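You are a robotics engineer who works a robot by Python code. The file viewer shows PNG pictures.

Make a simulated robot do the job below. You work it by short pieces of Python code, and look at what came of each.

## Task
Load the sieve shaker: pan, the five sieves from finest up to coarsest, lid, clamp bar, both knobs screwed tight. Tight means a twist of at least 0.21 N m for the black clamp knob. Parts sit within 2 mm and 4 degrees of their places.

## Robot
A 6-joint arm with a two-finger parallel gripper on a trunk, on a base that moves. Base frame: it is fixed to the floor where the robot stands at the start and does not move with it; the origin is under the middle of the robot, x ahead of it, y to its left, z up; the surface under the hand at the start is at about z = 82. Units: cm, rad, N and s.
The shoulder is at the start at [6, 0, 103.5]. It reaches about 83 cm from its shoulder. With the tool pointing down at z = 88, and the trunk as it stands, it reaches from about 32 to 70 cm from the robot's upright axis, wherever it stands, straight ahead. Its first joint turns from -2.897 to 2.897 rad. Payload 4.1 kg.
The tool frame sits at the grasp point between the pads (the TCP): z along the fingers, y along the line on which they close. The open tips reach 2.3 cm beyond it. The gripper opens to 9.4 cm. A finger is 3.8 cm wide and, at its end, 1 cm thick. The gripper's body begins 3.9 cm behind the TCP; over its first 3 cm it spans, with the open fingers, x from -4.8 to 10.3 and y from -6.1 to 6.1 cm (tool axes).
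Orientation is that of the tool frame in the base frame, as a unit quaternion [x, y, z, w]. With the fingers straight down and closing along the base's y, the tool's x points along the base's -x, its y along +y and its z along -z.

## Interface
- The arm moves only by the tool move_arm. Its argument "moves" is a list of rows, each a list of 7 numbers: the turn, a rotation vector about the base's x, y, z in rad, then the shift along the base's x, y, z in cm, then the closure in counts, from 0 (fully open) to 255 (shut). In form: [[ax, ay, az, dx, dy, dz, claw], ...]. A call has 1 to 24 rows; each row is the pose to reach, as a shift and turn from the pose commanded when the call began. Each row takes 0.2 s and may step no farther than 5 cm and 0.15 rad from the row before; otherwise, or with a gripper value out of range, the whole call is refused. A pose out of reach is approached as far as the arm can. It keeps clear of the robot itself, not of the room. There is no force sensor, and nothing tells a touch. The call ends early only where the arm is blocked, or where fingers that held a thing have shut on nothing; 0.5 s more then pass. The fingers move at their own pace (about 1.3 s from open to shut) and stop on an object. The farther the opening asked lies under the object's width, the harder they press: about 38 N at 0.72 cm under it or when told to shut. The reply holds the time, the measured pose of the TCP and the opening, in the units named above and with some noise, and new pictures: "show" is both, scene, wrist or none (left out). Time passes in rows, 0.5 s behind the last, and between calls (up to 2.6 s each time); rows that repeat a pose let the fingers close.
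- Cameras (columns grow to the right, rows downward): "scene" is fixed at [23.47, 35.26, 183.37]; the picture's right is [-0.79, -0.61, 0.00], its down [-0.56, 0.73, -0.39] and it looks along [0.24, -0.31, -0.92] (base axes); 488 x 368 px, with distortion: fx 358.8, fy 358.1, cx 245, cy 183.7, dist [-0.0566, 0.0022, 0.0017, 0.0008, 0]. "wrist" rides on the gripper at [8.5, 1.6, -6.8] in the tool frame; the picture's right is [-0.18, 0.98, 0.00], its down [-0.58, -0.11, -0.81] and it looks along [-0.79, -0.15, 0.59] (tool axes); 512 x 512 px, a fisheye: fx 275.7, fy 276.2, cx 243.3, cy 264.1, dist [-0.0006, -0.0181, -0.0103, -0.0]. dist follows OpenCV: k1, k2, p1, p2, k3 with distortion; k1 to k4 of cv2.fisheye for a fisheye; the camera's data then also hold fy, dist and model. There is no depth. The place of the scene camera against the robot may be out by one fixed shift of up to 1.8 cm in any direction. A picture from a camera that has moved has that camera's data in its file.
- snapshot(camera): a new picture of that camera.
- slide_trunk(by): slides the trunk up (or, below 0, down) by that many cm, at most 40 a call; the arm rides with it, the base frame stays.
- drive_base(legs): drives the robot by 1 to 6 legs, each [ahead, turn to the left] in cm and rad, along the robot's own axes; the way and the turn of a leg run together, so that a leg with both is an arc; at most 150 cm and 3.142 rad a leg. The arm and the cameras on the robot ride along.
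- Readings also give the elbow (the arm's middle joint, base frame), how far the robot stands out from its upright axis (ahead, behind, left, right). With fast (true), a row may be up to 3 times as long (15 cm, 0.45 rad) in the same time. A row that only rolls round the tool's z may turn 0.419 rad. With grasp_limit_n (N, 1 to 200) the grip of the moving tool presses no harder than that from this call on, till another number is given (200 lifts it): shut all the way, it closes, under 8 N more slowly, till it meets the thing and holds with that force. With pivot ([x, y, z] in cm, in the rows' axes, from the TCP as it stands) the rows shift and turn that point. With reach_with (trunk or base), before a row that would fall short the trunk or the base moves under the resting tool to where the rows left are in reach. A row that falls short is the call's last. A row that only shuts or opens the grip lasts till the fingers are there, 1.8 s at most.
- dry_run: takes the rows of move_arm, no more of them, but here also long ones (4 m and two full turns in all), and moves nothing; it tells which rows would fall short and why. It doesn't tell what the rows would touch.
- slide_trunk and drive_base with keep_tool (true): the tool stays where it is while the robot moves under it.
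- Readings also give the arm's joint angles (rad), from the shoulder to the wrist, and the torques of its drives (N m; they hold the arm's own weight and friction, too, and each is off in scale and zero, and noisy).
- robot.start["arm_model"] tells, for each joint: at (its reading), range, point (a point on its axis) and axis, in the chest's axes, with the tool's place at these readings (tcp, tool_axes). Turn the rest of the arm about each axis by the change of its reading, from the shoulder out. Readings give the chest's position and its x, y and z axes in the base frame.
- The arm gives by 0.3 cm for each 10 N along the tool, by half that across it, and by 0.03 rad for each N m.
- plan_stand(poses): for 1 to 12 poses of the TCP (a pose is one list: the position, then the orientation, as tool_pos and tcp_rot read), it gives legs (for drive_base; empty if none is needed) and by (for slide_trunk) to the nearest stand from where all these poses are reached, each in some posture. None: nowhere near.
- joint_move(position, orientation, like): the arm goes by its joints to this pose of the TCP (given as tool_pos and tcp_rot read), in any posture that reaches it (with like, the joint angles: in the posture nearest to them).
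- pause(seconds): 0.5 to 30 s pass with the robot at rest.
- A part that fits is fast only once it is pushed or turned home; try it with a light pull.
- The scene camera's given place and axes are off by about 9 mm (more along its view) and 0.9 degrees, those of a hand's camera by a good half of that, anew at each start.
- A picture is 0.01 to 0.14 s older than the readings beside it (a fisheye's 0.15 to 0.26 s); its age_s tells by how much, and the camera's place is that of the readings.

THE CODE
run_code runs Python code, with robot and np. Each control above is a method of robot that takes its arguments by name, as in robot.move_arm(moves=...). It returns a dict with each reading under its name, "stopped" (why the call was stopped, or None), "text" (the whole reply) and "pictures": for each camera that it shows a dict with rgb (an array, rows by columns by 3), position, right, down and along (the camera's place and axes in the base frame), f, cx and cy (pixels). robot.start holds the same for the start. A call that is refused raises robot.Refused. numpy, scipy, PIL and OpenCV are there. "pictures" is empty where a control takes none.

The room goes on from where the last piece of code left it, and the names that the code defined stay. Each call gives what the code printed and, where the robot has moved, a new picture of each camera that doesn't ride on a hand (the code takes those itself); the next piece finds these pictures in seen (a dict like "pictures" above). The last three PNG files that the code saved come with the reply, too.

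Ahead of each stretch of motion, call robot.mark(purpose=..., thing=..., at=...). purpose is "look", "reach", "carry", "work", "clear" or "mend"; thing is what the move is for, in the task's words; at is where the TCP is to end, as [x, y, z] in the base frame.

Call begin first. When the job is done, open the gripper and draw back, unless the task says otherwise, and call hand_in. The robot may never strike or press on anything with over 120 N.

Request:
begin()

```text
The code runs in /workdir/runs/start0.
t: 0.0
tool_pos: [37.95, -22.28, 117.86]
tcp_rot: [0.001, 1.0, 0.0, 0.001]
opening: 9.41
joint angles: [0.609, 0.047, 0.0, 1.6, 0.0, 1.494, -0.609]
joint torques: [-1.29, -10.04, 0.17, -8.32, 0.01, -0.08, -0.06]
elbow: [10.17, -2.68, 134.35]
trunk travel left (down, up): [-46.5, 12.5]
robot x, y, heading: [0.49, 0.02, -0.006]
stands out: [43.1, 25.5, 27.3, 28.4]
chest position: [0.04, 0.06, 103.48]
chest axes: [[1.0, 0.0, 0.0], [0.0, 1.0, 0.0], [0.0, 0.0, 1.0]]
at 0 s; pictures: scene
```

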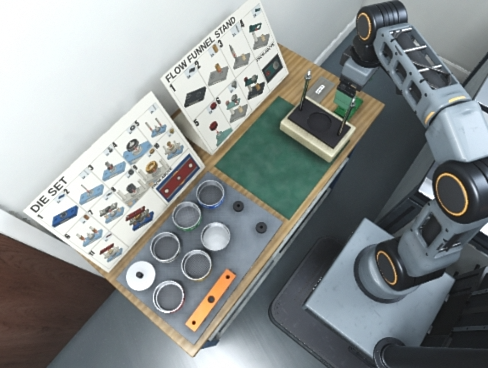

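```python
import numpy as np, cv2
from PIL import Image
s=robot.start
for k,v in s.items():
    if k not in('pictures',): print(k, v)
for k,v in s['pictures'].items():
    print(k,{a:b for a,b in v.items() if a!='rgb'})
im=s['pictures']['scene']['rgb']
Image.fromarray(im).resize((488*3,368*3),Image.LANCZOS).save('scene.png')
w=robot.snapshot(camera='wrist')
print(w.keys())
p=w['pictures']['wrist']
print({a:b for a,b in p.items() if a!='rgb'})
Image.fromarray(p['rgb']).resize((1024,1024),Image.LANCZOS).save('wrist.png')
```

```text
stopped None
text t: 0.0
tool_pos: [37.95, -22.28, 117.86]
tcp_rot: [0.001, 1.0, 0.0, 0.001]
opening: 9.41
joint angles: [0.609, 0.047, 0.0, 1.6, 0.0, 1.494, -0.609]
joint torques: [-1.29, -10.04, 0.17, -8.32, 0.01, -0.08, -0.06]
elbow: [10.17, -2.68, 134.35]
trunk travel left (down, up): [-46.5, 12.5]
robot x, y, heading: [0.49, 0.02, -0.006]
stands out: [43.1, 25.5, 27.3, 28.4]
chest position: [0.04, 0.06, 103.48]
chest axes: [[1.0, 0.0, 0.0], [0.0, 1.0, 0.0], [0.0, 0.0, 1.0]]
t 0.0
tool_pos [37.95, -22.28, 117.86]
tcp_rot [0.001, 1.0, 0.0, 0.001]
opening 9.41
joint angles [0.609, 0.047, 0.0, 1.6, 0.0, 1.494, -0.609]
joint torques [-1.29, -10.04, 0.17, -8.32, 0.01, -0.08, -0.06]
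elbow [10.17, -2.68, 134.35]
trunk travel left (down, up) [-46.5, 12.5]
robot x, y, heading [0.49, 0.02, -0.006]
stands out [43.1, 25.5, 27.3, 28.4]
chest position [0.04, 0.06, 103.48]
chest axes [[1.0, 0.0, 0.0], [0.0, 1.0, 0.0], [0.0, 0.0, 1.0]]
arm_model {'at': [0.6086, 0.0473, 0.0, 1.59994, -0.00017, 1.49435, -0.6086], 'range': [[-2.86234, 2.86234], [-1.46608, 2.05949], [0.0, 0.0], [0.03491, 2.56563], [-2.86234, 2.86234], [-2.00713, 2.00713], [-3.00197, 3.00197]], 'point': [[6.0, 0.0, -16.08], [6.0, 0.0, 0.01], [6.37, -0.25, 9.36], [10.18, -2.91, 31.02], [19.23, -9.22, 33.81], [37.96, -22.27, 32.06], [37.96, -22.28, 25.06]], 'axis': [[0.0, 0.0, -1.0], [0.5717, 0.8204, 0.0], [0.0, 0.0, 0.0], [0.5717, 0.8204, 0.0], [0.818, -0.5701, -0.0763], [0.5717, 0.8204, -0.0001], [-0.0001, -0.0001, -1.0]], 'slides': [False, False, False, False, False, False, False], 'tcp': [37.96, -22.28, 14.36], 'tool_axes': [[-1.0, 0.0, 0.0001], [0.0, 1.0, -0.0001], [-0.0001, -0.0001, -1.0]]}
scene {'position': array([ 23.47,  35.26, 183.37]), 'right': array([-0.792 , -0.6105,  0.    ]), 'down': array([-0.561 ,  0.7277, -0.3947]), 'along': array([ 0.241 , -0.3126, -0.9188]), 'f': 358.8, 'cx': 245.0, 'cy': 183.7, 'fy': 358.1, 'dist': array([-0.0566,  0.0022,  0.0017,  0.0008,  0.    ]), 'model': 'radial', 'age_s': 0.055}
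wrist {'position': array([ 29.39, -20.61, 124.79]), 'right': array([1.841e-01, 9.829e-01, 1.000e-04]), 'down': array([ 0.5811, -0.109 ,  0.8065]), 'along': array([ 0.7928, -0.1484, -0.5912]), 'f': 275.7, 'cx': 243.3, 'cy': 264.1, 'fy': 276.2, 'dist': array([-0.0006, -0.0181, -0.0103, -0.    ]), 'model': 'fisheye', 'age_s': 0.191}
dict_keys(['stopped', 'text', 'taken', 'pictures'])
{'position': array([ 29.39, -20.61, 124.79]), 'right': array([1.841e-01, 9.829e-01, 1.000e-04]), 'down': array([ 0.5811, -0.109 ,  0.8065]), 'along': array([ 0.7928, -0.1484, -0.5912]), 'f': 275.7, 'cx': 243.3, 'cy': 264.1, 'fy': 276.2, 'dist': array([-0.0006, -0.0181, -0.0103, -0.    ]), 'model': 'fisheye', 'age_s': 0.191}
at 0 s; pictures: scene.png, wrist.png
```

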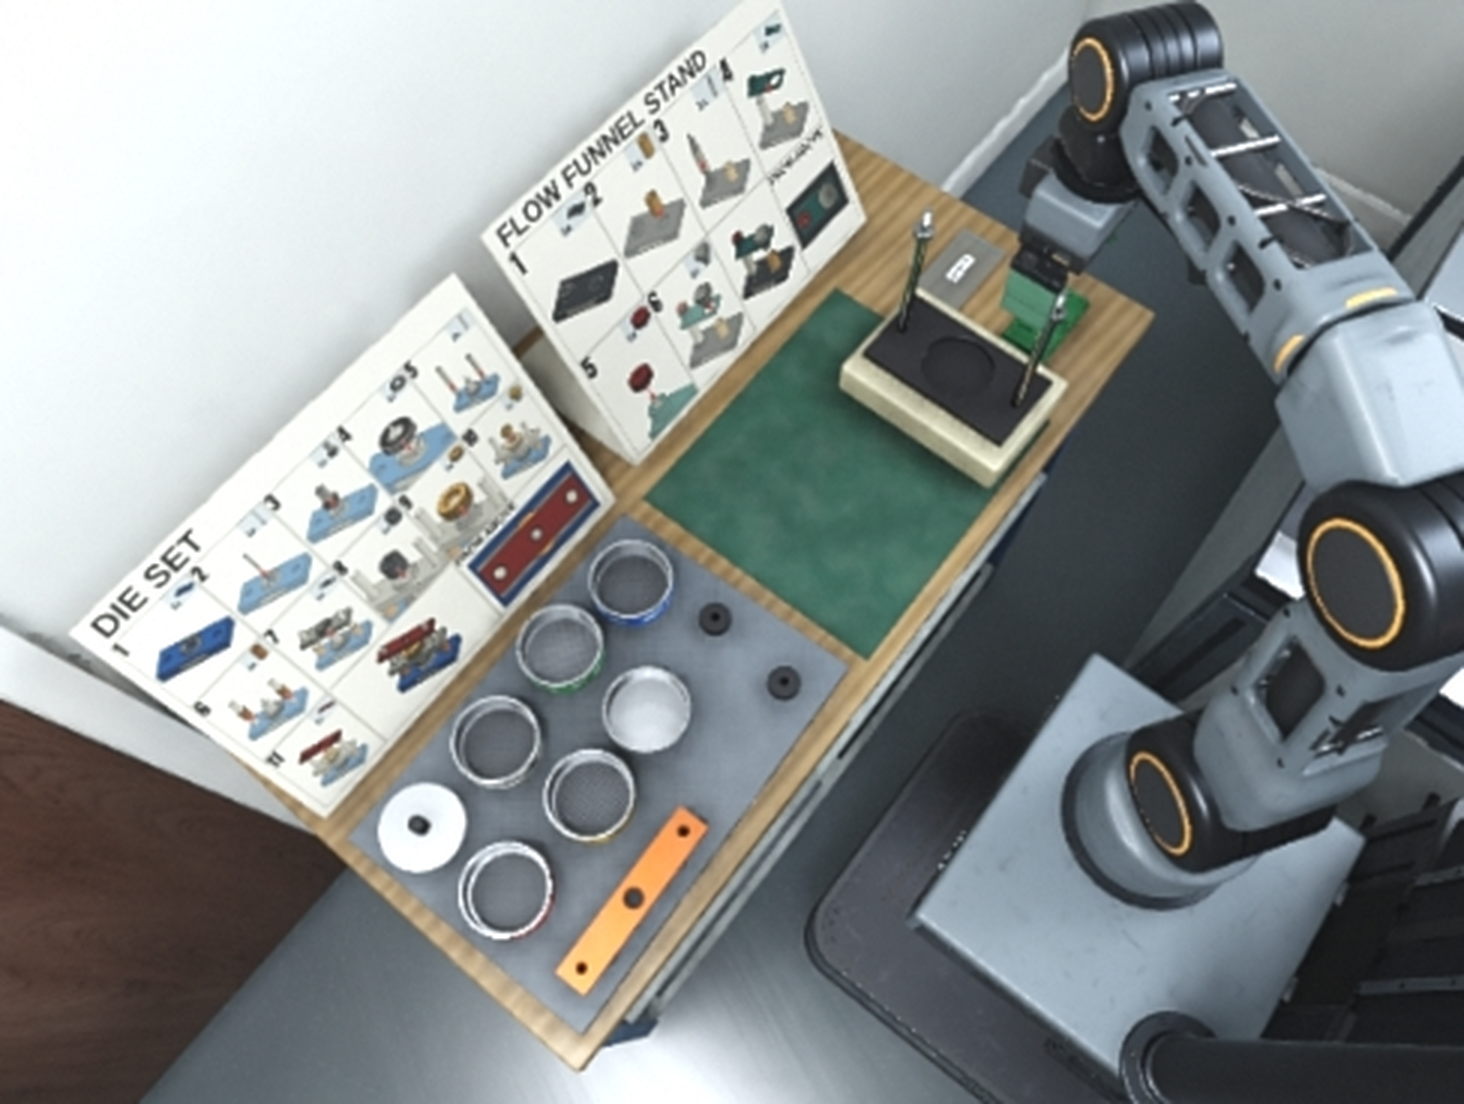

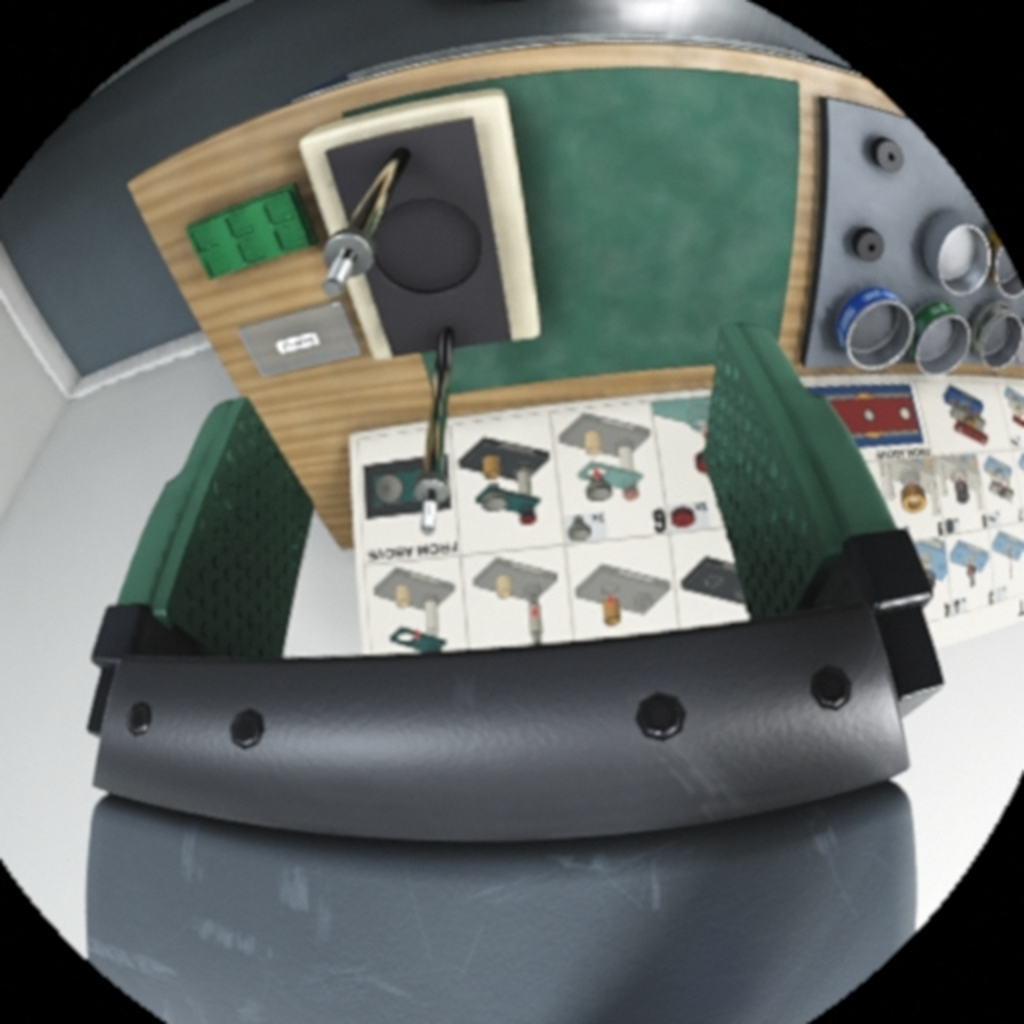

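```python
from scipy.spatial.transform import Rotation as R
from scipy.optimize import least_squares
def camR(p): 
    M=np.array([p['right'],p['down'],p['along']],float).T
    U,S,Vt=np.linalg.svd(M); return U@Vt
def K(p): return np.array([[p['f'],0,p['cx']],[0,p['fy'],p['cy']],[0,0,1.]])
def proj(p,X):
    X=np.atleast_2d(np.array(X,float)); c=(X-np.array(p['position']))@camR(p)
    d=p['dist']
    if p['model']=='fisheye':
        r=np.hypot(c[:,0],c[:,1]); th=np.arctan2(r,c[:,2])
        td=th*(1+d[0]*th**2+d[1]*th**4+d[2]*th**6+d[3]*th**8)
        s=td/np.maximum(r,1e-9)
        x=c[:,0]*s;y=c[:,1]*s
    else:
        a=c[:,0]/c[:,2];b=c[:,1]/c[:,2];r2=a*a+b*b
        k=1+d[0]*r2+d[1]*r2**2+d[4]*r2**3
        x=a*k+2*d[2]*a*b+d[3]*(r2+2*a*a); y=b*k+d[2]*(r2+2*b*b)+2*d[3]*a*b
    return np.stack([x*p['f']+p['cx'],y*p['fy']+p['cy']],1)
def ray(p,uv):
    uv=np.atleast_2d(np.array(uv,float)); d=p['dist']
    if p['model']=='fisheye':
        x=(uv[:,0]-p['cx'])/p['f'];y=(uv[:,1]-p['cy'])/p['fy'];td=np.hypot(x,y);th=td.copy()
        for i in range(20):
            f=th*(1+d[0]*th**2+d[1]*th**4+d[2]*th**6+d[3]*th**8)-td
            th-=f/(1+3*d[0]*th**2+5*d[1]*th**4+7*d[2]*th**6+9*d[3]*th**8)
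        s=np.sin(th)/np.maximum(td,1e-9)
        c=np.stack([x*s,y*s,np.cos(th)],1)
    else:
        n=cv2.undistortPoints(uv.reshape(-1,1,2),K(p),np.array(d)).reshape(-1,2)
        c=np.c_[n,np.ones(len(n))]; c/=np.linalg.norm(c,axis=1)[:,None]
    return c@camR(p).T
def onz(p,uv,z):
    r=ray(p,uv); o=np.array(p['position'],float)
    return o+r*((z-o[2])/r[:,2])[:,None]
def tri(obs):
    A=np.zeros((3,3));b=np.zeros(3)
    for p,uv in obs:
        r=ray(p,uv)[0];M=np.eye(3)-np.outer(r,r);A+=M;b+=M@np.array(p['position'])
    X=np.linalg.solve(A,b)
    return X,[np.round(proj(p,X)[0]-uv,2) for p,uv in obs]
def snap(cam,n=8):
    ps=[robot.snapshot(camera=cam)['pictures'][cam] for i in range(n)]
    p=dict(ps[-1]); p['rgb']=np.mean([q['rgb'].astype(np.float32) for q in ps],0)
    for k in('position','right','down','along'): p[k]=np.mean([q[k] for q in ps],0)
    return p
def u8(a): return np.clip(a,0,255).astype(np.uint8)
def crop(p,x0,y0,x1,y1,s,name,pts=None,gamma=1.0,grid=0):
    a=p['rgb'].astype(np.float32)
    M=np.array([[s,0,-x0*s],[0,s,-y0*s]],float)
    o=cv2.warpAffine(a,M,(int((x1-x0)*s),int((y1-y0)*s)),flags=cv2.INTER_CUBIC)
    o=u8(255*(np.clip(o,0,255)/255)**gamma).copy()
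    if grid:
        for x in range(int(np.ceil(x0/grid))*grid,int(x1),grid):
            cv2.line(o,(int((x-x0)*s),0),(int((x-x0)*s),8),(255,255,0),1);cv2.putText(o,str(x),(int((x-x0)*s)+2,20),0,0.4,(255,255,0),1)
        for y in range(int(np.ceil(y0/grid))*grid,int(y1),grid):
            cv2.line(o,(0,int((y-y0)*s)),(8,int((y-y0)*s)),(255,255,0),1);cv2.putText(o,str(y),(10,int((y-y0)*s)+4),0,0.4,(255,255,0),1)
    if pts is not None:
        for q in pts:
            cv2.circle(o,(int(round((q[0]-x0)*s)),int(round((q[1]-y0)*s))),1,(255,0,0),-1)
    Image.fromarray(o).save(name); return o
def ortho(p,z,x0,x1,y0,y1,s,name=None,gamma=1.0):
    # picture: up=+x, left=+y
    xs=x1-np.arange(int((x1-x0)*s))/s; ys=y1-np.arange(int((y1-y0)*s))/s
    Y,X=np.meshgrid(ys,xs); uv=proj(p,np.stack([X.ravel(),Y.ravel(),np.full(X.size,z)],1)).astype(np.float32)
    o=cv2.remap(p['rgb'].astype(np.float32),uv[:,0].reshape(X.shape),uv[:,1].reshape(X.shape),cv2.INTER_CUBIC)
    o=u8(255*(np.clip(o,0,255)/255)**gamma).copy()
    st=1 if s>=40 else (2 if s>20 else 5)
    for x in range(int(np.ceil(x0)),int(x1)+1):
        if x%st==0: v=int(round((x1-x)*s));cv2.line(o,(0,v),(8,v),(255,255,0),1);cv2.putText(o,str(x),(10,v+4),0,0.4,(255,255,0),1)
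    for y in range(int(np.ceil(y0)),int(y1)+1):
        if y%st==0: u=int(round((y1-y)*s));cv2.line(o,(u,0),(u,8),(255,255,0),1);cv2.putText(o,str(y),(u-8,20),0,0.4,(255,255,0),1)
    if name: Image.fromarray(o).save(name)
    return o
def persp(p,target,fov,name,size=900,gamma=1.0,up=(0,0,1)):
    a=np.array(target,float)-np.array(p['position']);a/=np.linalg.norm(a)
    r=np.cross(a,up);r/=np.linalg.norm(r);d=np.cross(a,r)
    f=size/2/np.tan(np.radians(fov/2))
    u,v=np.meshgrid(np.arange(size)-size/2,np.arange(size)-size/2)
    X=np.array(p['position'])+a+(u.ravel()[:,None]*r+v.ravel()[:,None]*d)/f
    uv=proj(p,X).astype(np.float32)
    o=cv2.remap(p['rgb'].astype(np.float32),uv[:,0].reshape(u.shape),uv[:,1].reshape(u.shape),cv2.INTER_CUBIC)
    o=u8(255*(np.clip(o,0,255)/255)**gamma)
    if name: Image.fromarray(o).save(name)
    return o
import time
t=time.time()
S0=snap('scene',16);W0=snap('wrist',16)
print(time.time()-t)
crop(S0,105,160,295,345,6,'a.png',grid=10)
crop(S0,265,55,385,175,9,'b.png',grid=10)
crop(W0,390,50,512,200,7,'c.png',grid=10)
print(robot.snapshot(camera='scene')['text'])
```

```text
12.273486375808716
taken
at 0 s; pictures: a.png, b.png, c.png
```

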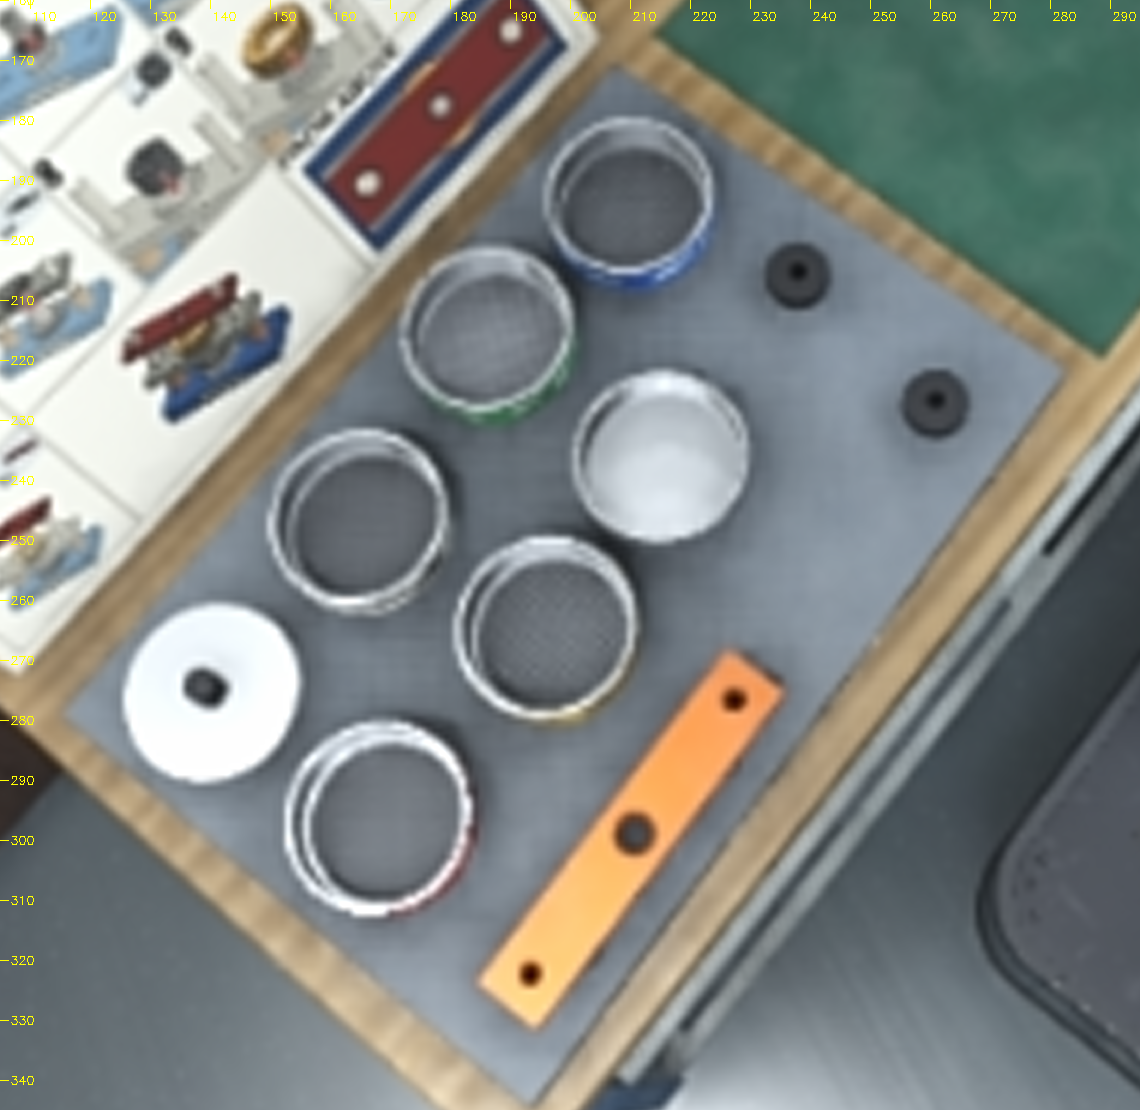

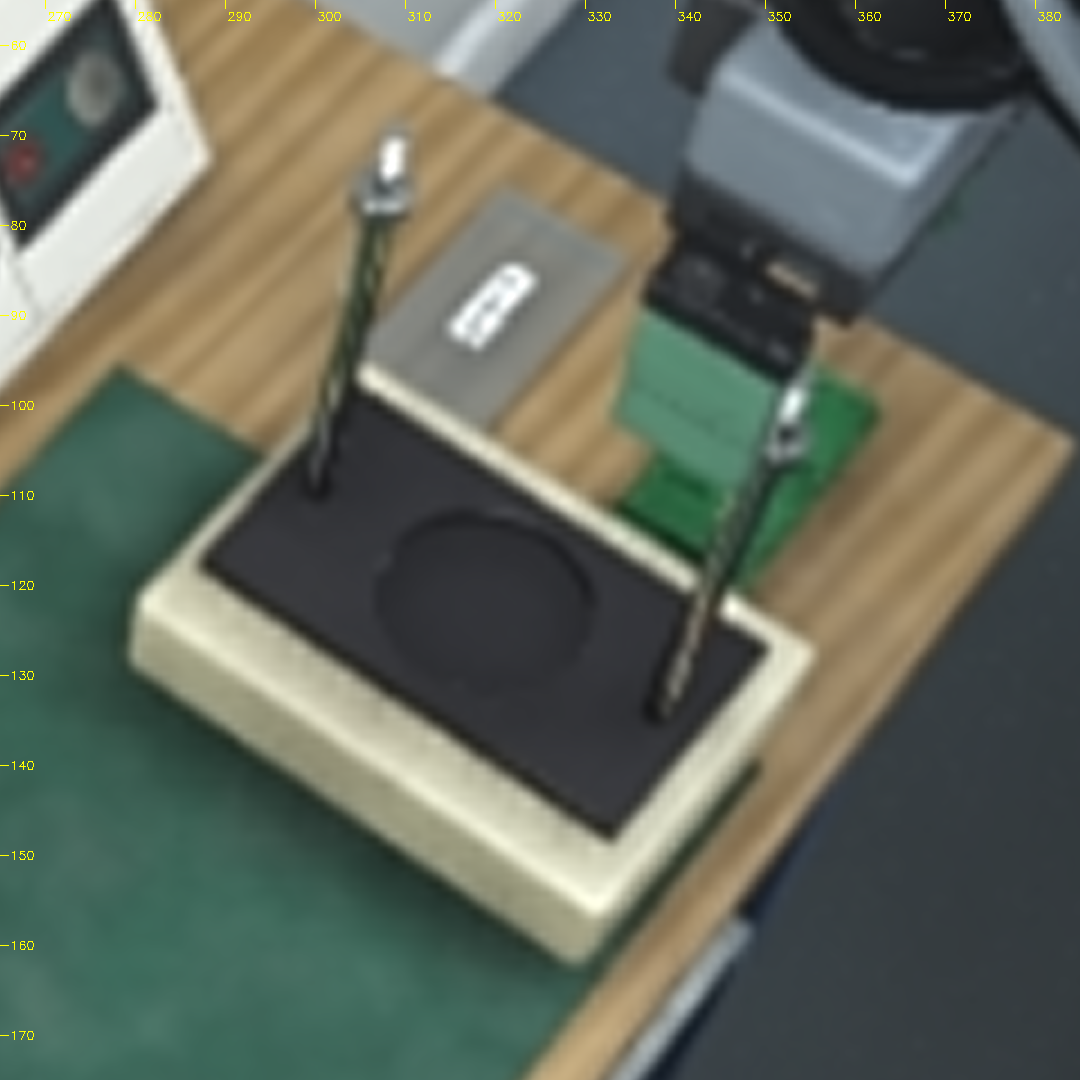

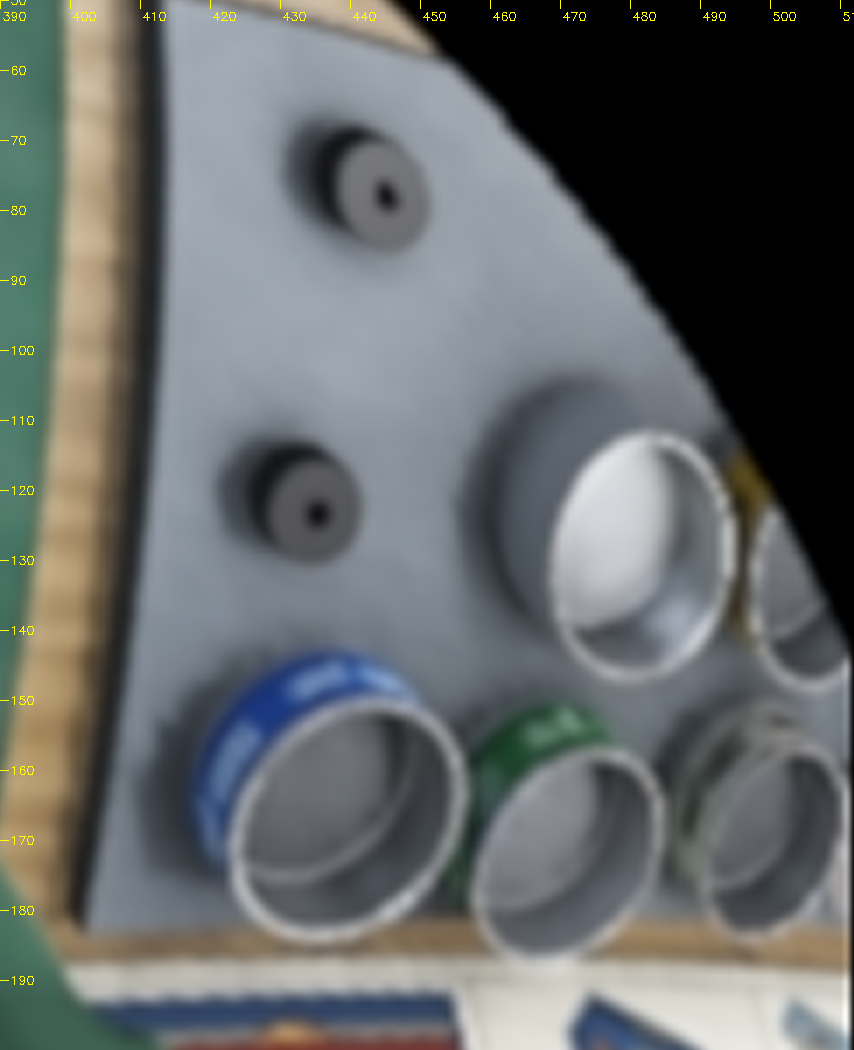

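```python
crop(W0,130,30,290,280,4.4,'a.png',grid=10)
ortho(S0,85,25,72,-45,55,13,'b.png')
for n,a,b in [('knob1',(238,205.2),(435.4,123.3)),('knob2',(261,226.7),(445.1,78)),('rodfar_base',(300,109.3),(224,166)),('rodnear_base',(338.2,133.8),(202,77))]:
    print(n,tri([(S0,a),(W0,b)]))
```

```text
knob1 (array([47.10853866,  8.58839241, 86.31954564]), [array([-1.47, -1.94]), array([ 0.64, -3.69])])
knob2 (array([38.0898857 ,  9.74448421, 86.06686635]), [array([-1.78, -1.71]), array([ 0.07, -3.6 ])])
rodfar_base (array([ 50.1270122 , -27.03987392,  90.92298136]), [array([-0.44, -2.11]), array([ 1.72, -4.24])])
rodnear_base (array([ 36.43926303, -26.98193814,  90.16129593]), [array([-1.7, -2. ]), array([-0.09, -5.93])])
at 0 s; pictures: a.png, b.png
```

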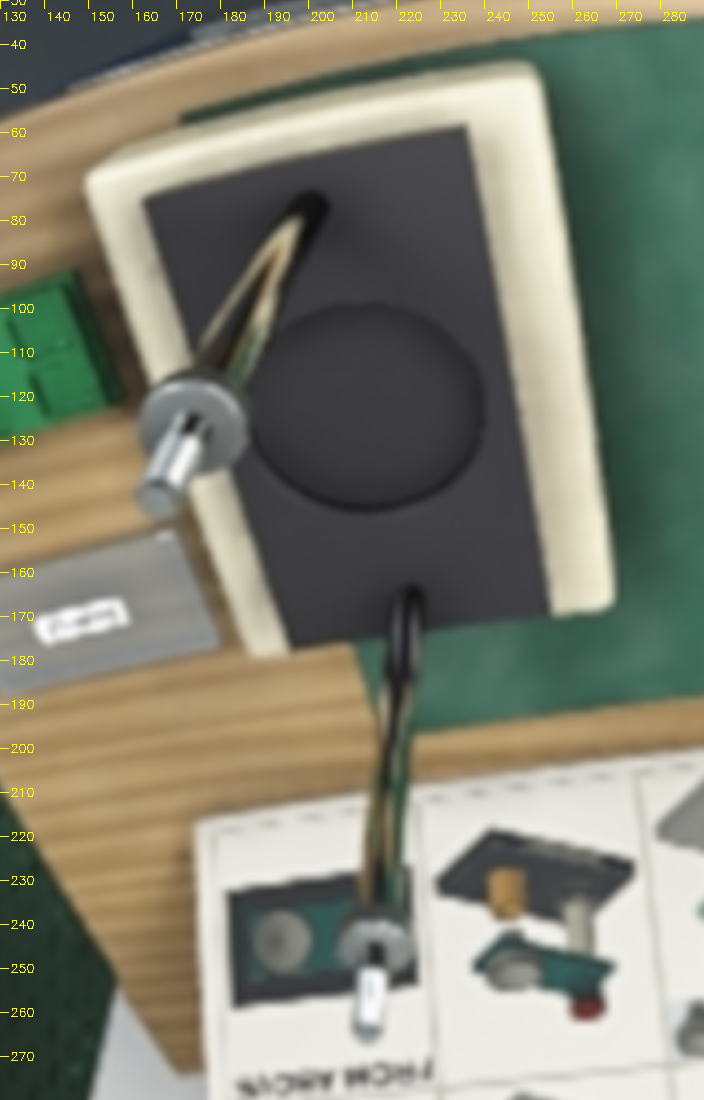

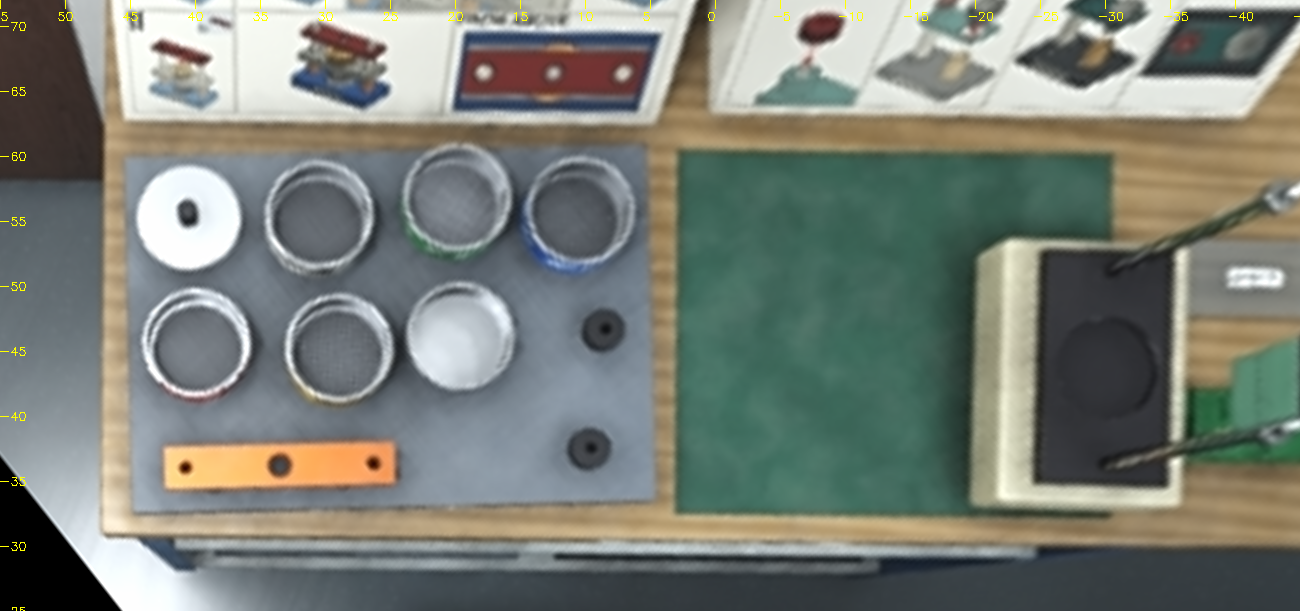

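```python
for n,a,b in [('fartop',(308.8,70.3),(213.7,263.5)),('neartop',(353.8,97.8),(166,143)),('farcollar',(307.6,76),(214.8,244.5)),('nearcollar',(352.2,103.3),(174,126.8))]:
    print(n,tri([(S0,a),(W0,b)]))
crop(S0,320,0,488,170,6.5,'a.png',grid=10,gamma=0.7)
crop(W0,0,0,512,512,2.2,'b.png',grid=20,gamma=0.7)
```

```text
fartop (array([ 49.98920914, -27.11428362, 108.5412596 ]), [array([ 0.43, -1.79]), array([ 3.01, -3.76])])
neartop (array([ 36.22278188, -26.69179739, 108.66332908]), [array([-0.53, -2.63]), array([ 3.63, -9.77])])
farcollar (array([ 50.02671566, -27.21573237, 106.08002647]), [array([ 0.27, -1.63]), array([ 2.47, -3.41])])
nearcollar (array([ 36.07770374, -26.63516218, 106.44083223]), [array([-0.87, -2.49]), array([ 2.42, -9.12])])
at 0 s; pictures: a.png, b.png
```

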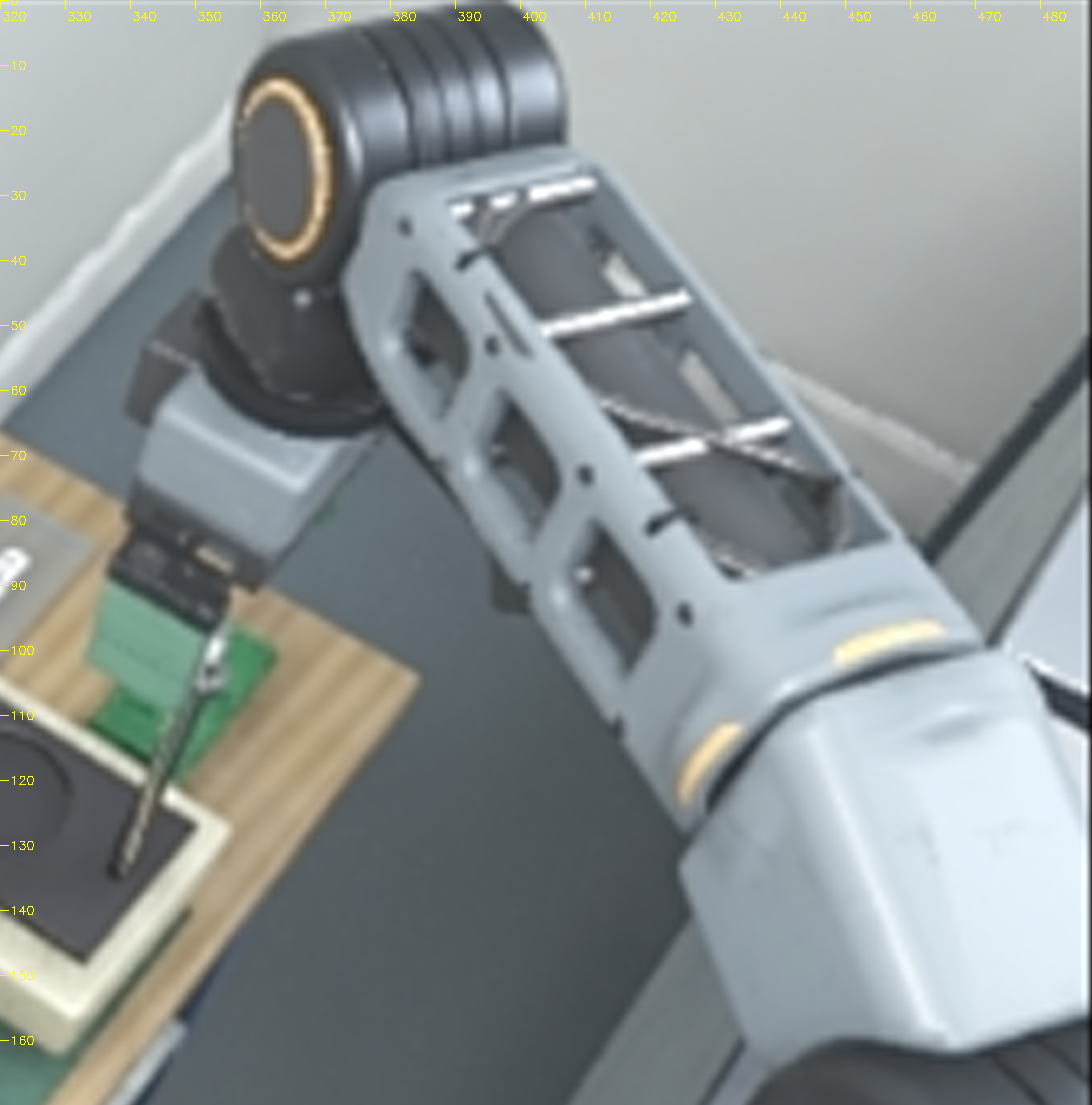

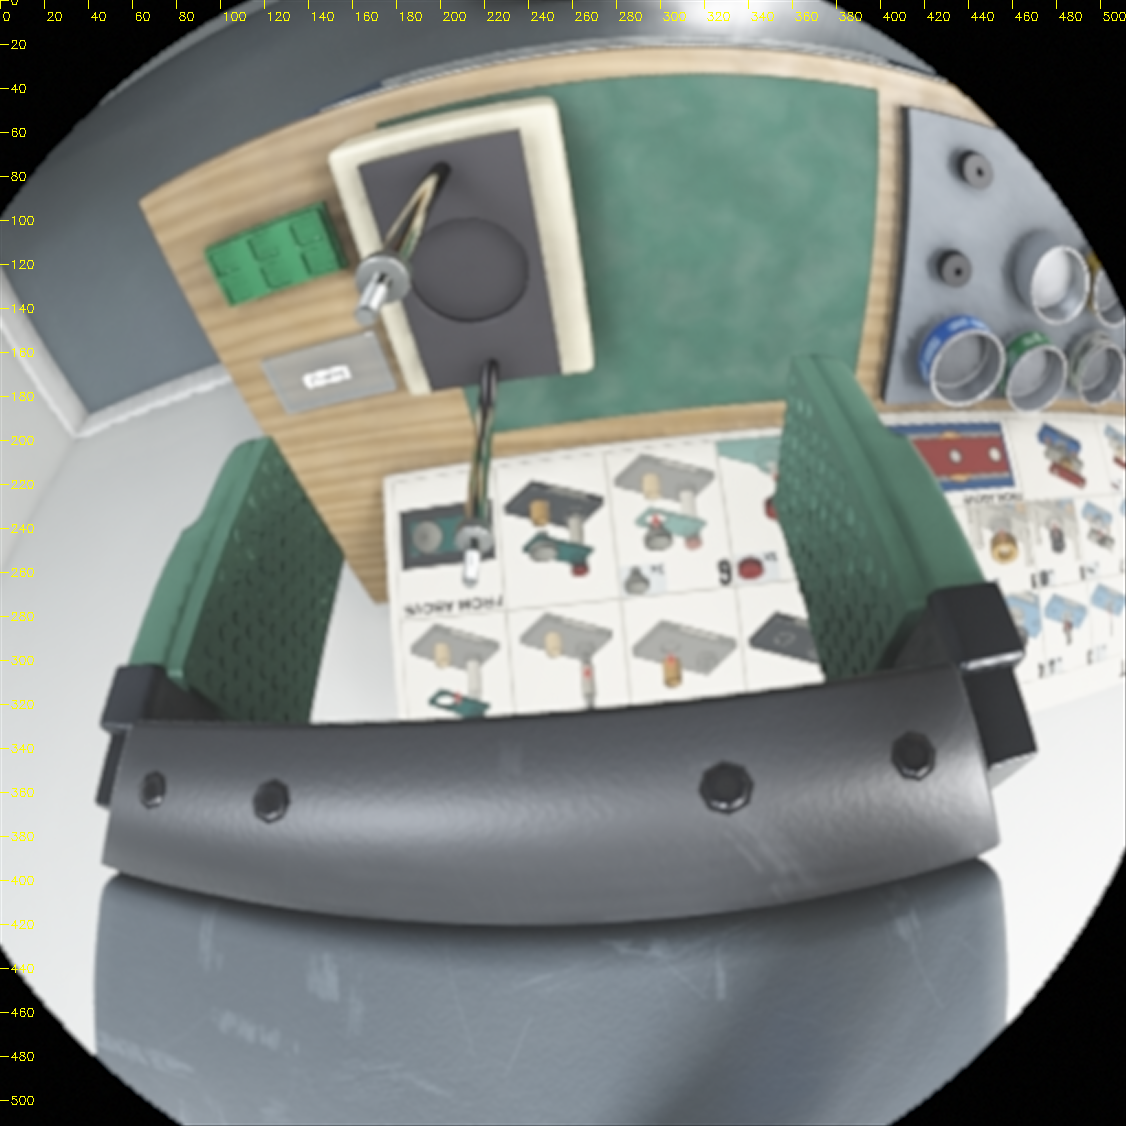

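```python
np.set_printoptions(precision=3,suppress=True,linewidth=160)
T0=np.array(s['tool_pos']);R0=R.from_quat(s['tcp_rot']).as_matrix()
def toolray(p,uv,T,Rm): 
    return (np.array(p['position'])-T)@Rm, ray(p,uv)@Rm
for n,uv in [('tipL near',(116,200)),('tipL far',(155,250)),('tipR near',(360,162)),('tipR far',(353,228)),('baseL',(82,307)),('baseR',(416,283))]:
    o,r=toolray(W0,uv,T0,R0);r=r[0];y=4.7*np.sign(r[1]);print(n,o+r*(y-o[1])/r[1])
for n,uv in [('railL',(60,327)),('railR',(436,304)),('railmid',(250,324))]:
    o,r=toolray(W0,uv,T0,R0);r=r[0];print(n,o+r*(-3.9-o[2])/r[2])
for n,uv in [('railL',(47,391)),('railR',(454,382)),('bodyL',(43,440)),('bodyR',(457,440))]:
    o,r=toolray(W0,uv,T0,R0);r=r[0];print(n,o+r*(2.6-o[0])/r[0])
def box(x0,x1,y0,y1,z0,z1,n=15):
    P=[];t=np.linspace(0,1,n)
    for a in(y0,y1):
        for b in(z0,z1):P+=[(x0+(x1-x0)*u,a,b) for u in t]
    for a in(x0,x1):
        for b in(z0,z1):P+=[(a,y0+(y1-y0)*u,b) for u in t]
    for a in(x0,x1):
        for b in(y0,y1):P+=[(a,b,z0+(z1-z0)*u) for u in t]
    return np.array(P)
def circ(c,r,n=72):
    a=np.linspace(0,2*np.pi,n,endpoint=False);return np.array(c)+r*np.c_[np.cos(a),np.sin(a),0*a]
P=np.r_[box(-1.9,1.9,4.7,5.7,-3,2.3),box(-2.6,2.6,-5.5,5.5,-10,-3.9),circ((0,0,-10.7),4),circ((0,0,-17.7),4)]
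crop(S0,320,0,420,120,9,'a.png',grid=10,gamma=0.7,pts=proj(S0,P@R0.T+T0))
print(robot.dry_run(moves=[[0,0,0,8,42,-30,0]])['text'])
help(robot.move_arm); print([a for a in dir(robot) if not a.startswith('_')])
```

```text
tipL near [ 2.908 -4.7    1.242]
tipL far [-0.967 -4.7    1.684]
tipR near [3.247 4.7   0.781]
tipR far [0.106 4.7   0.606]
baseL [ 2.603 -4.7   -3.495]
baseR [ 3.276  4.7   -4.075]
railL [ 1.904 -6.357 -3.9  ]
railR [ 1.44   6.225 -3.9  ]
railmid [ 1.764  0.579 -3.9  ]
railL [ 2.6   -5.466 -6.429]
railR [ 2.6    5.424 -6.469]
bodyL [ 2.6   -5.418 -8.083]
bodyR [ 2.6    5.339 -7.938]
every row is in reach
Help on function call in module __main__:

call(**given)

['Refused', 'start']
at 0 s; pictures: scene, a.png
```

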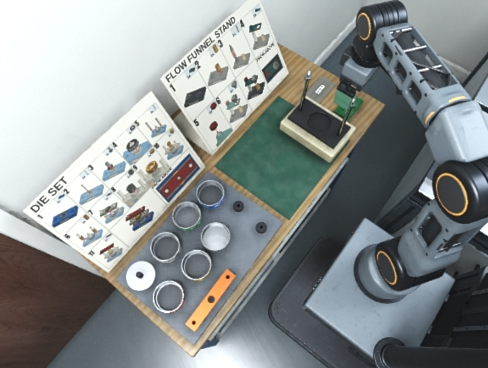

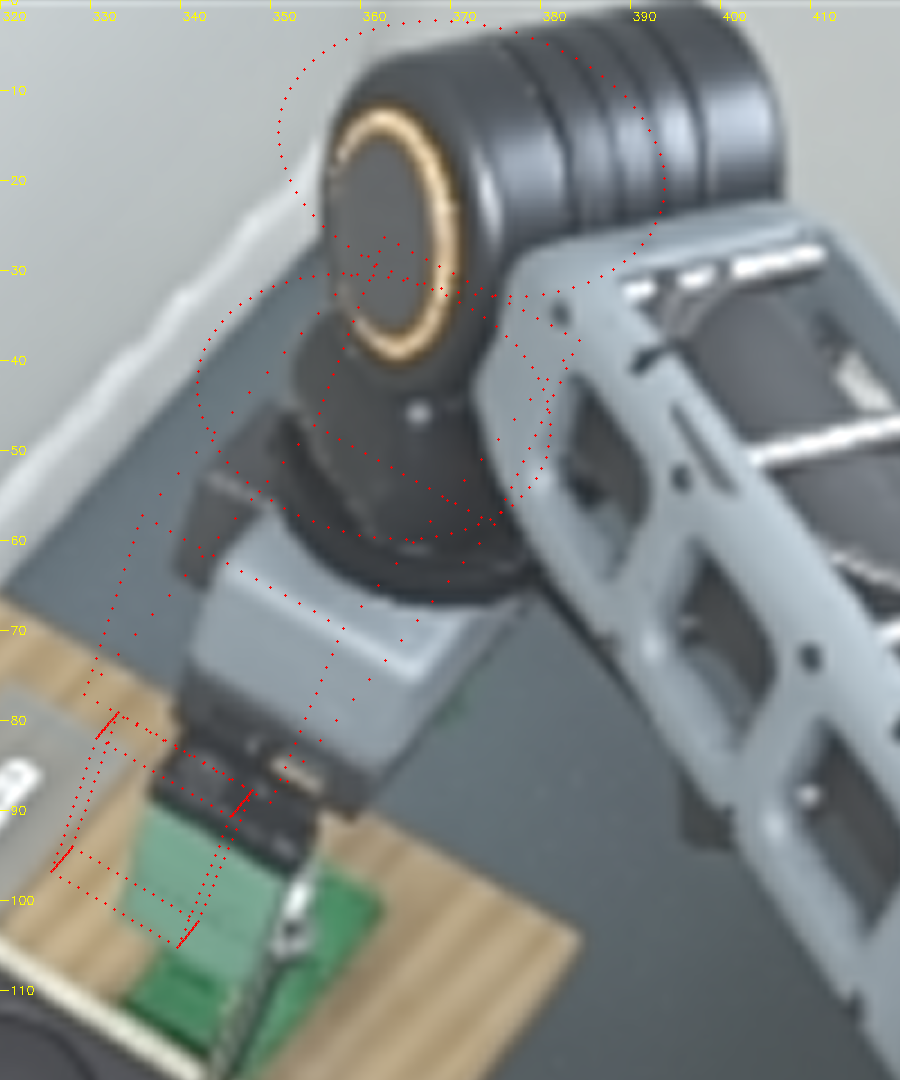

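```python
from scipy.interpolate import PchipInterpolator, CubicSpline
RD=R.from_quat([0,1,0,0])
def Rz(d): return R.from_rotvec([0,0,np.radians(d)])
cmd={'p':np.array([37.96,-22.28,117.86]),'yaw':0.0,'tilt':np.zeros(2),'g':0}
LOG=[]
def rotof(yaw,tilt): return R.from_rotvec([np.radians(tilt[0]),np.radians(tilt[1]),0])*Rz(yaw)
def plan(wps,v=3.2,w=7.5,blend=4.0,nmin=2):
    # wps: [x,y,z,yaw,(g),(tx,ty)] absolute; polyline with rounded corners, eased in and out
    Q=[np.r_[cmd['p'],cmd['yaw'],cmd['g'],cmd['tilt']]]
    for q in wps:
        q=list(q); Q.append(np.r_[q,Q[-1][len(q):]])
    Q=np.array(Q,float); D=[Q[0]]
    for i in range(1,len(Q)-1):
        l0=np.linalg.norm(Q[i,:3]-Q[i-1,:3]);l1=np.linalg.norm(Q[i+1,:3]-Q[i,:3])
        b=blend[i-1] if np.ndim(blend) else blend
        a=Q[i]+(Q[i-1]-Q[i])*min(0.5,b/max(l0,1e-6));c=Q[i]+(Q[i+1]-Q[i])*min(0.5,b/max(l1,1e-6))
        for t in np.linspace(0,1,15): D.append((1-t)**2*a+2*t*(1-t)*Q[i]+t*t*c)
    D.append(Q[-1]);D=np.array(D);d=np.diff(D,axis=0)
    c=np.maximum(np.linalg.norm(d[:,:3],axis=1)/v,np.linalg.norm(d[:,[3,5,6]],axis=1)/w)+1e-9
    sN=np.r_[0,np.cumsum(c)];L=sN[-1]
    n=max(nmin,int(np.ceil(L+2)) if L>1 else 2)
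    sp=np.minimum(1,np.minimum((np.arange(n)+1)/3,(n-np.arange(n))/3))
    while sp.sum()<L-1e-6:
        n+=1;sp=np.minimum(1,np.minimum((np.arange(n)+1)/3,(n-np.arange(n))/3))
    u=np.cumsum(sp)/sp.sum()*L
    return np.array([np.interp(u,sN,D[:,k]) for k in range(7)]).T
def rows_of(P):
    r0=rotof(cmd['yaw'],cmd['tilt'])
    return [[*map(float,(rotof(q[3],q[5:7])*r0.inv()).as_rotvec()),*map(float,q[:3]-cmd['p']),int(round(q[4]))] for q in P]
def run(P,**kw):
    global last
    assert len(P)<=24,len(P)
    r=robot.move_arm(moves=rows_of(P),**kw);q=P[-1]
    cmd.update(p=q[:3].copy(),yaw=float(q[3]),g=int(round(q[4])),tilt=q[5:7].copy())
    last=r;LOG.append((dict(cmd),{k:v for k,v in r.items() if k!='pictures'}))
    e=(R.from_quat(r['tcp_rot'])*(rotof(cmd['yaw'],cmd['tilt'])*RD).inv()).as_rotvec()
    print('t',r['t'],'rows',len(P),'cmd',cmd['p'],round(cmd['yaw'],1),'err',np.array(r['tool_pos'])-cmd['p'],np.degrees(e),'open',r['opening'],'stopped',r['stopped'])
    print('  q',r['joint angles'],'tau',r['joint torques'],'chest',r['chest position'])
    if r['stopped']: print(r['text'])
    return r
def go(wps,v=3.2,w=7.5,blend=4.0,nmin=2,**kw): return run(plan(wps,v,w,blend,nmin),**kw)
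V={}
def view(name,n=6):
    p=snap('wrist',n);p['T']=np.array(last['tool_pos']);p['Q']=R.from_quat(last['tcp_rot']);p['cmd']=dict(cmd);p['q']=last['joint angles'];p['open']=last['opening']
    V[name]=p;return p
W0['T']=T0;W0['Q']=R.from_quat(s['tcp_rot']);W0['cmd']=dict(cmd);W0['q']=s['joint angles'];W0['open']=s['opening'];V['0']=W0
print(onz(W0,(481.5,129.5),86.5))
robot.mark(purpose='reach',thing='pan',at=[47,19,87])
go([[43,6,107,20]])
A=view('A')
crop(A,0,0,512,512,2.2,'a.png',grid=20)
print(last['text'])
```

```text
[[47.445 20.963 86.5  ]]
t 2.9 rows 12 cmd [ 43.   6. 107.] 20.0 err [-0.04  0.08 -0.17] [ 0.133 -0.093 -0.077] open 9.41 stopped None
  q [-0.161, 0.045, 0.0, 1.93, 0.0, 1.166, -0.187] tau [-0.73, -10.23, 0.08, -7.65, 0.08, -0.11, -0.11] chest [0.07, 0.07, 103.48]
t: 2.9
tool_pos: [42.96, 6.08, 106.83]
tcp_rot: [-0.173, 0.985, 0.001, 0.001]
opening: 9.41
joint angles: [-0.161, 0.045, 0.0, 1.93, 0.0, 1.166, -0.187]
joint torques: [-0.73, -10.23, 0.08, -7.65, 0.08, -0.11, -0.11]
elbow: [11.29, 0.94, 134.55]
joints allow a turn about the tool's z of: [3.142, -2.793]
trunk travel left (down, up): [-46.5, 12.5]
robot x, y, heading: [0.49, 0.02, -0.006]
stands out: [48.0, 25.5, 27.3, 26.8]
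chest position: [0.07, 0.07, 103.48]
chest axes: [[1.0, 0.0, -0.0003], [0.0, 1.0, -0.0001], [0.0003, 0.0001, 1.0]]
at 3 s; pictures: scene, a.png
```

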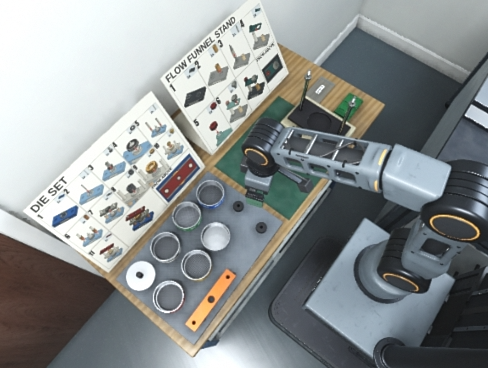

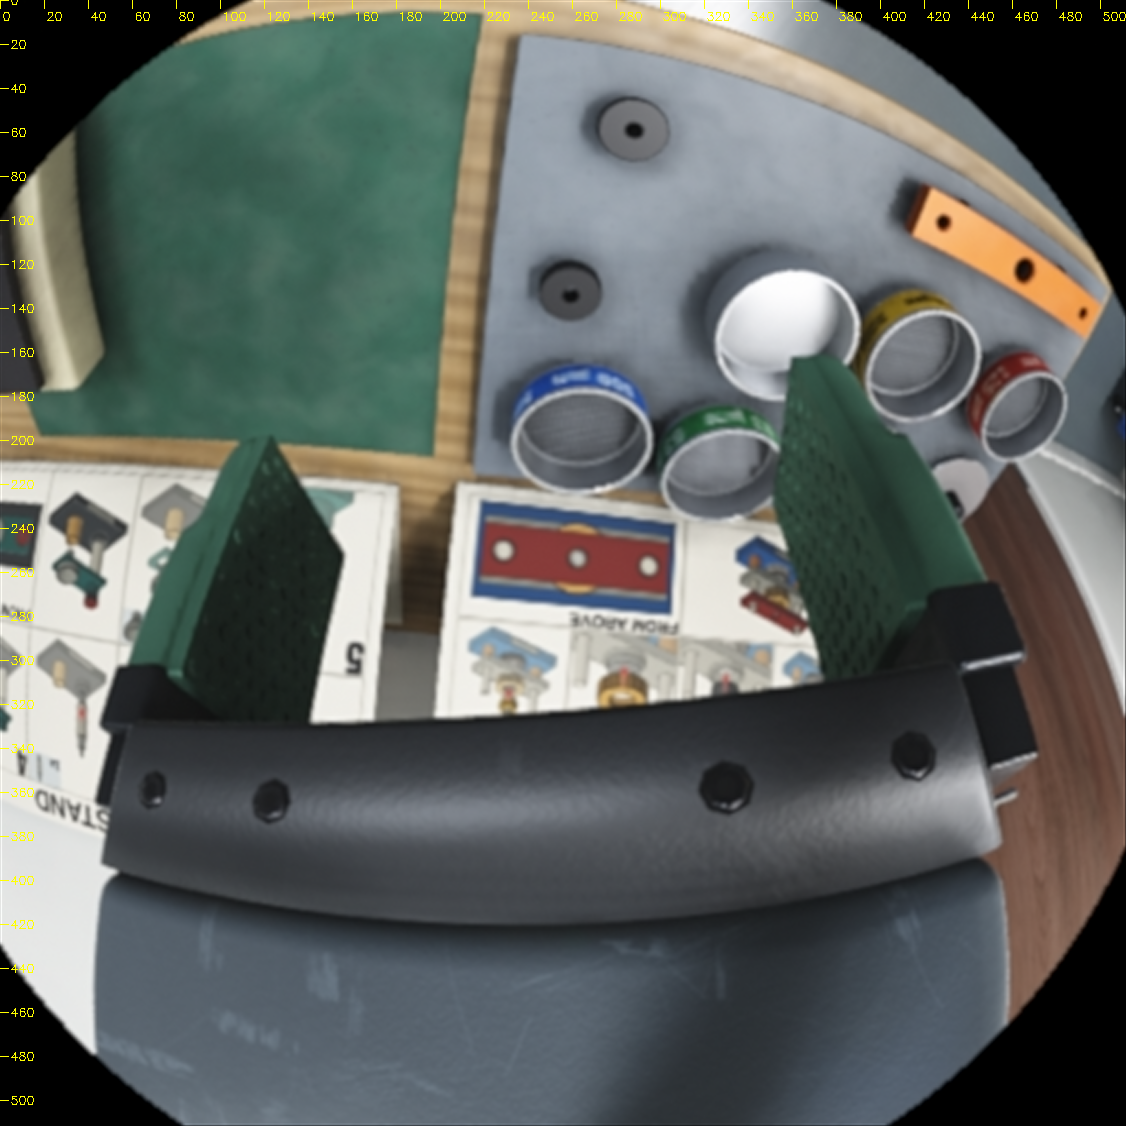

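```python
A=view('A',12)
SA=snap('scene',10)
crop(SA,225,120,335,225,9,'a.png',grid=10,gamma=0.7)
o=[persp(A,onz(A,uv,85)[0],fov,None,500,0.8) for uv,fov in[((265,190),17),((328,205),15),((415,160),15),((462,180),13)]]
Image.fromarray(np.vstack([np.hstack(o[:2]),np.hstack(o[2:])])).save('b.png')
print(tri([(W0,(435.4,123.3)),(A,(259.5,134.3))]),tri([(W0,(445.1,78)),(A,(288.3,59.2))]))
for p in (W0,A):
    print(p['Q'].inv().apply(p['position']-p['T']), (p['Q'].as_matrix().T@camR(p)).T)
```

```text
(array([47.934,  8.673, 86.211]), [array([0.01, 0.13]), array([ 0.03, -0.2 ])]) (array([38.835,  9.721, 86.126]), [array([-0.02,  0.27]), array([ 0.18, -0.46])])
[ 8.549  1.653 -6.947] [[-0.182  0.983  0.   ]
 [-0.583 -0.108 -0.805]
 [-0.792 -0.147  0.593]]
[ 8.414  1.578 -7.027] [[-0.184  0.983  0.002]
 [-0.583 -0.108 -0.805]
 [-0.791 -0.149  0.593]]
at 3 s; pictures: a.png, b.png
```

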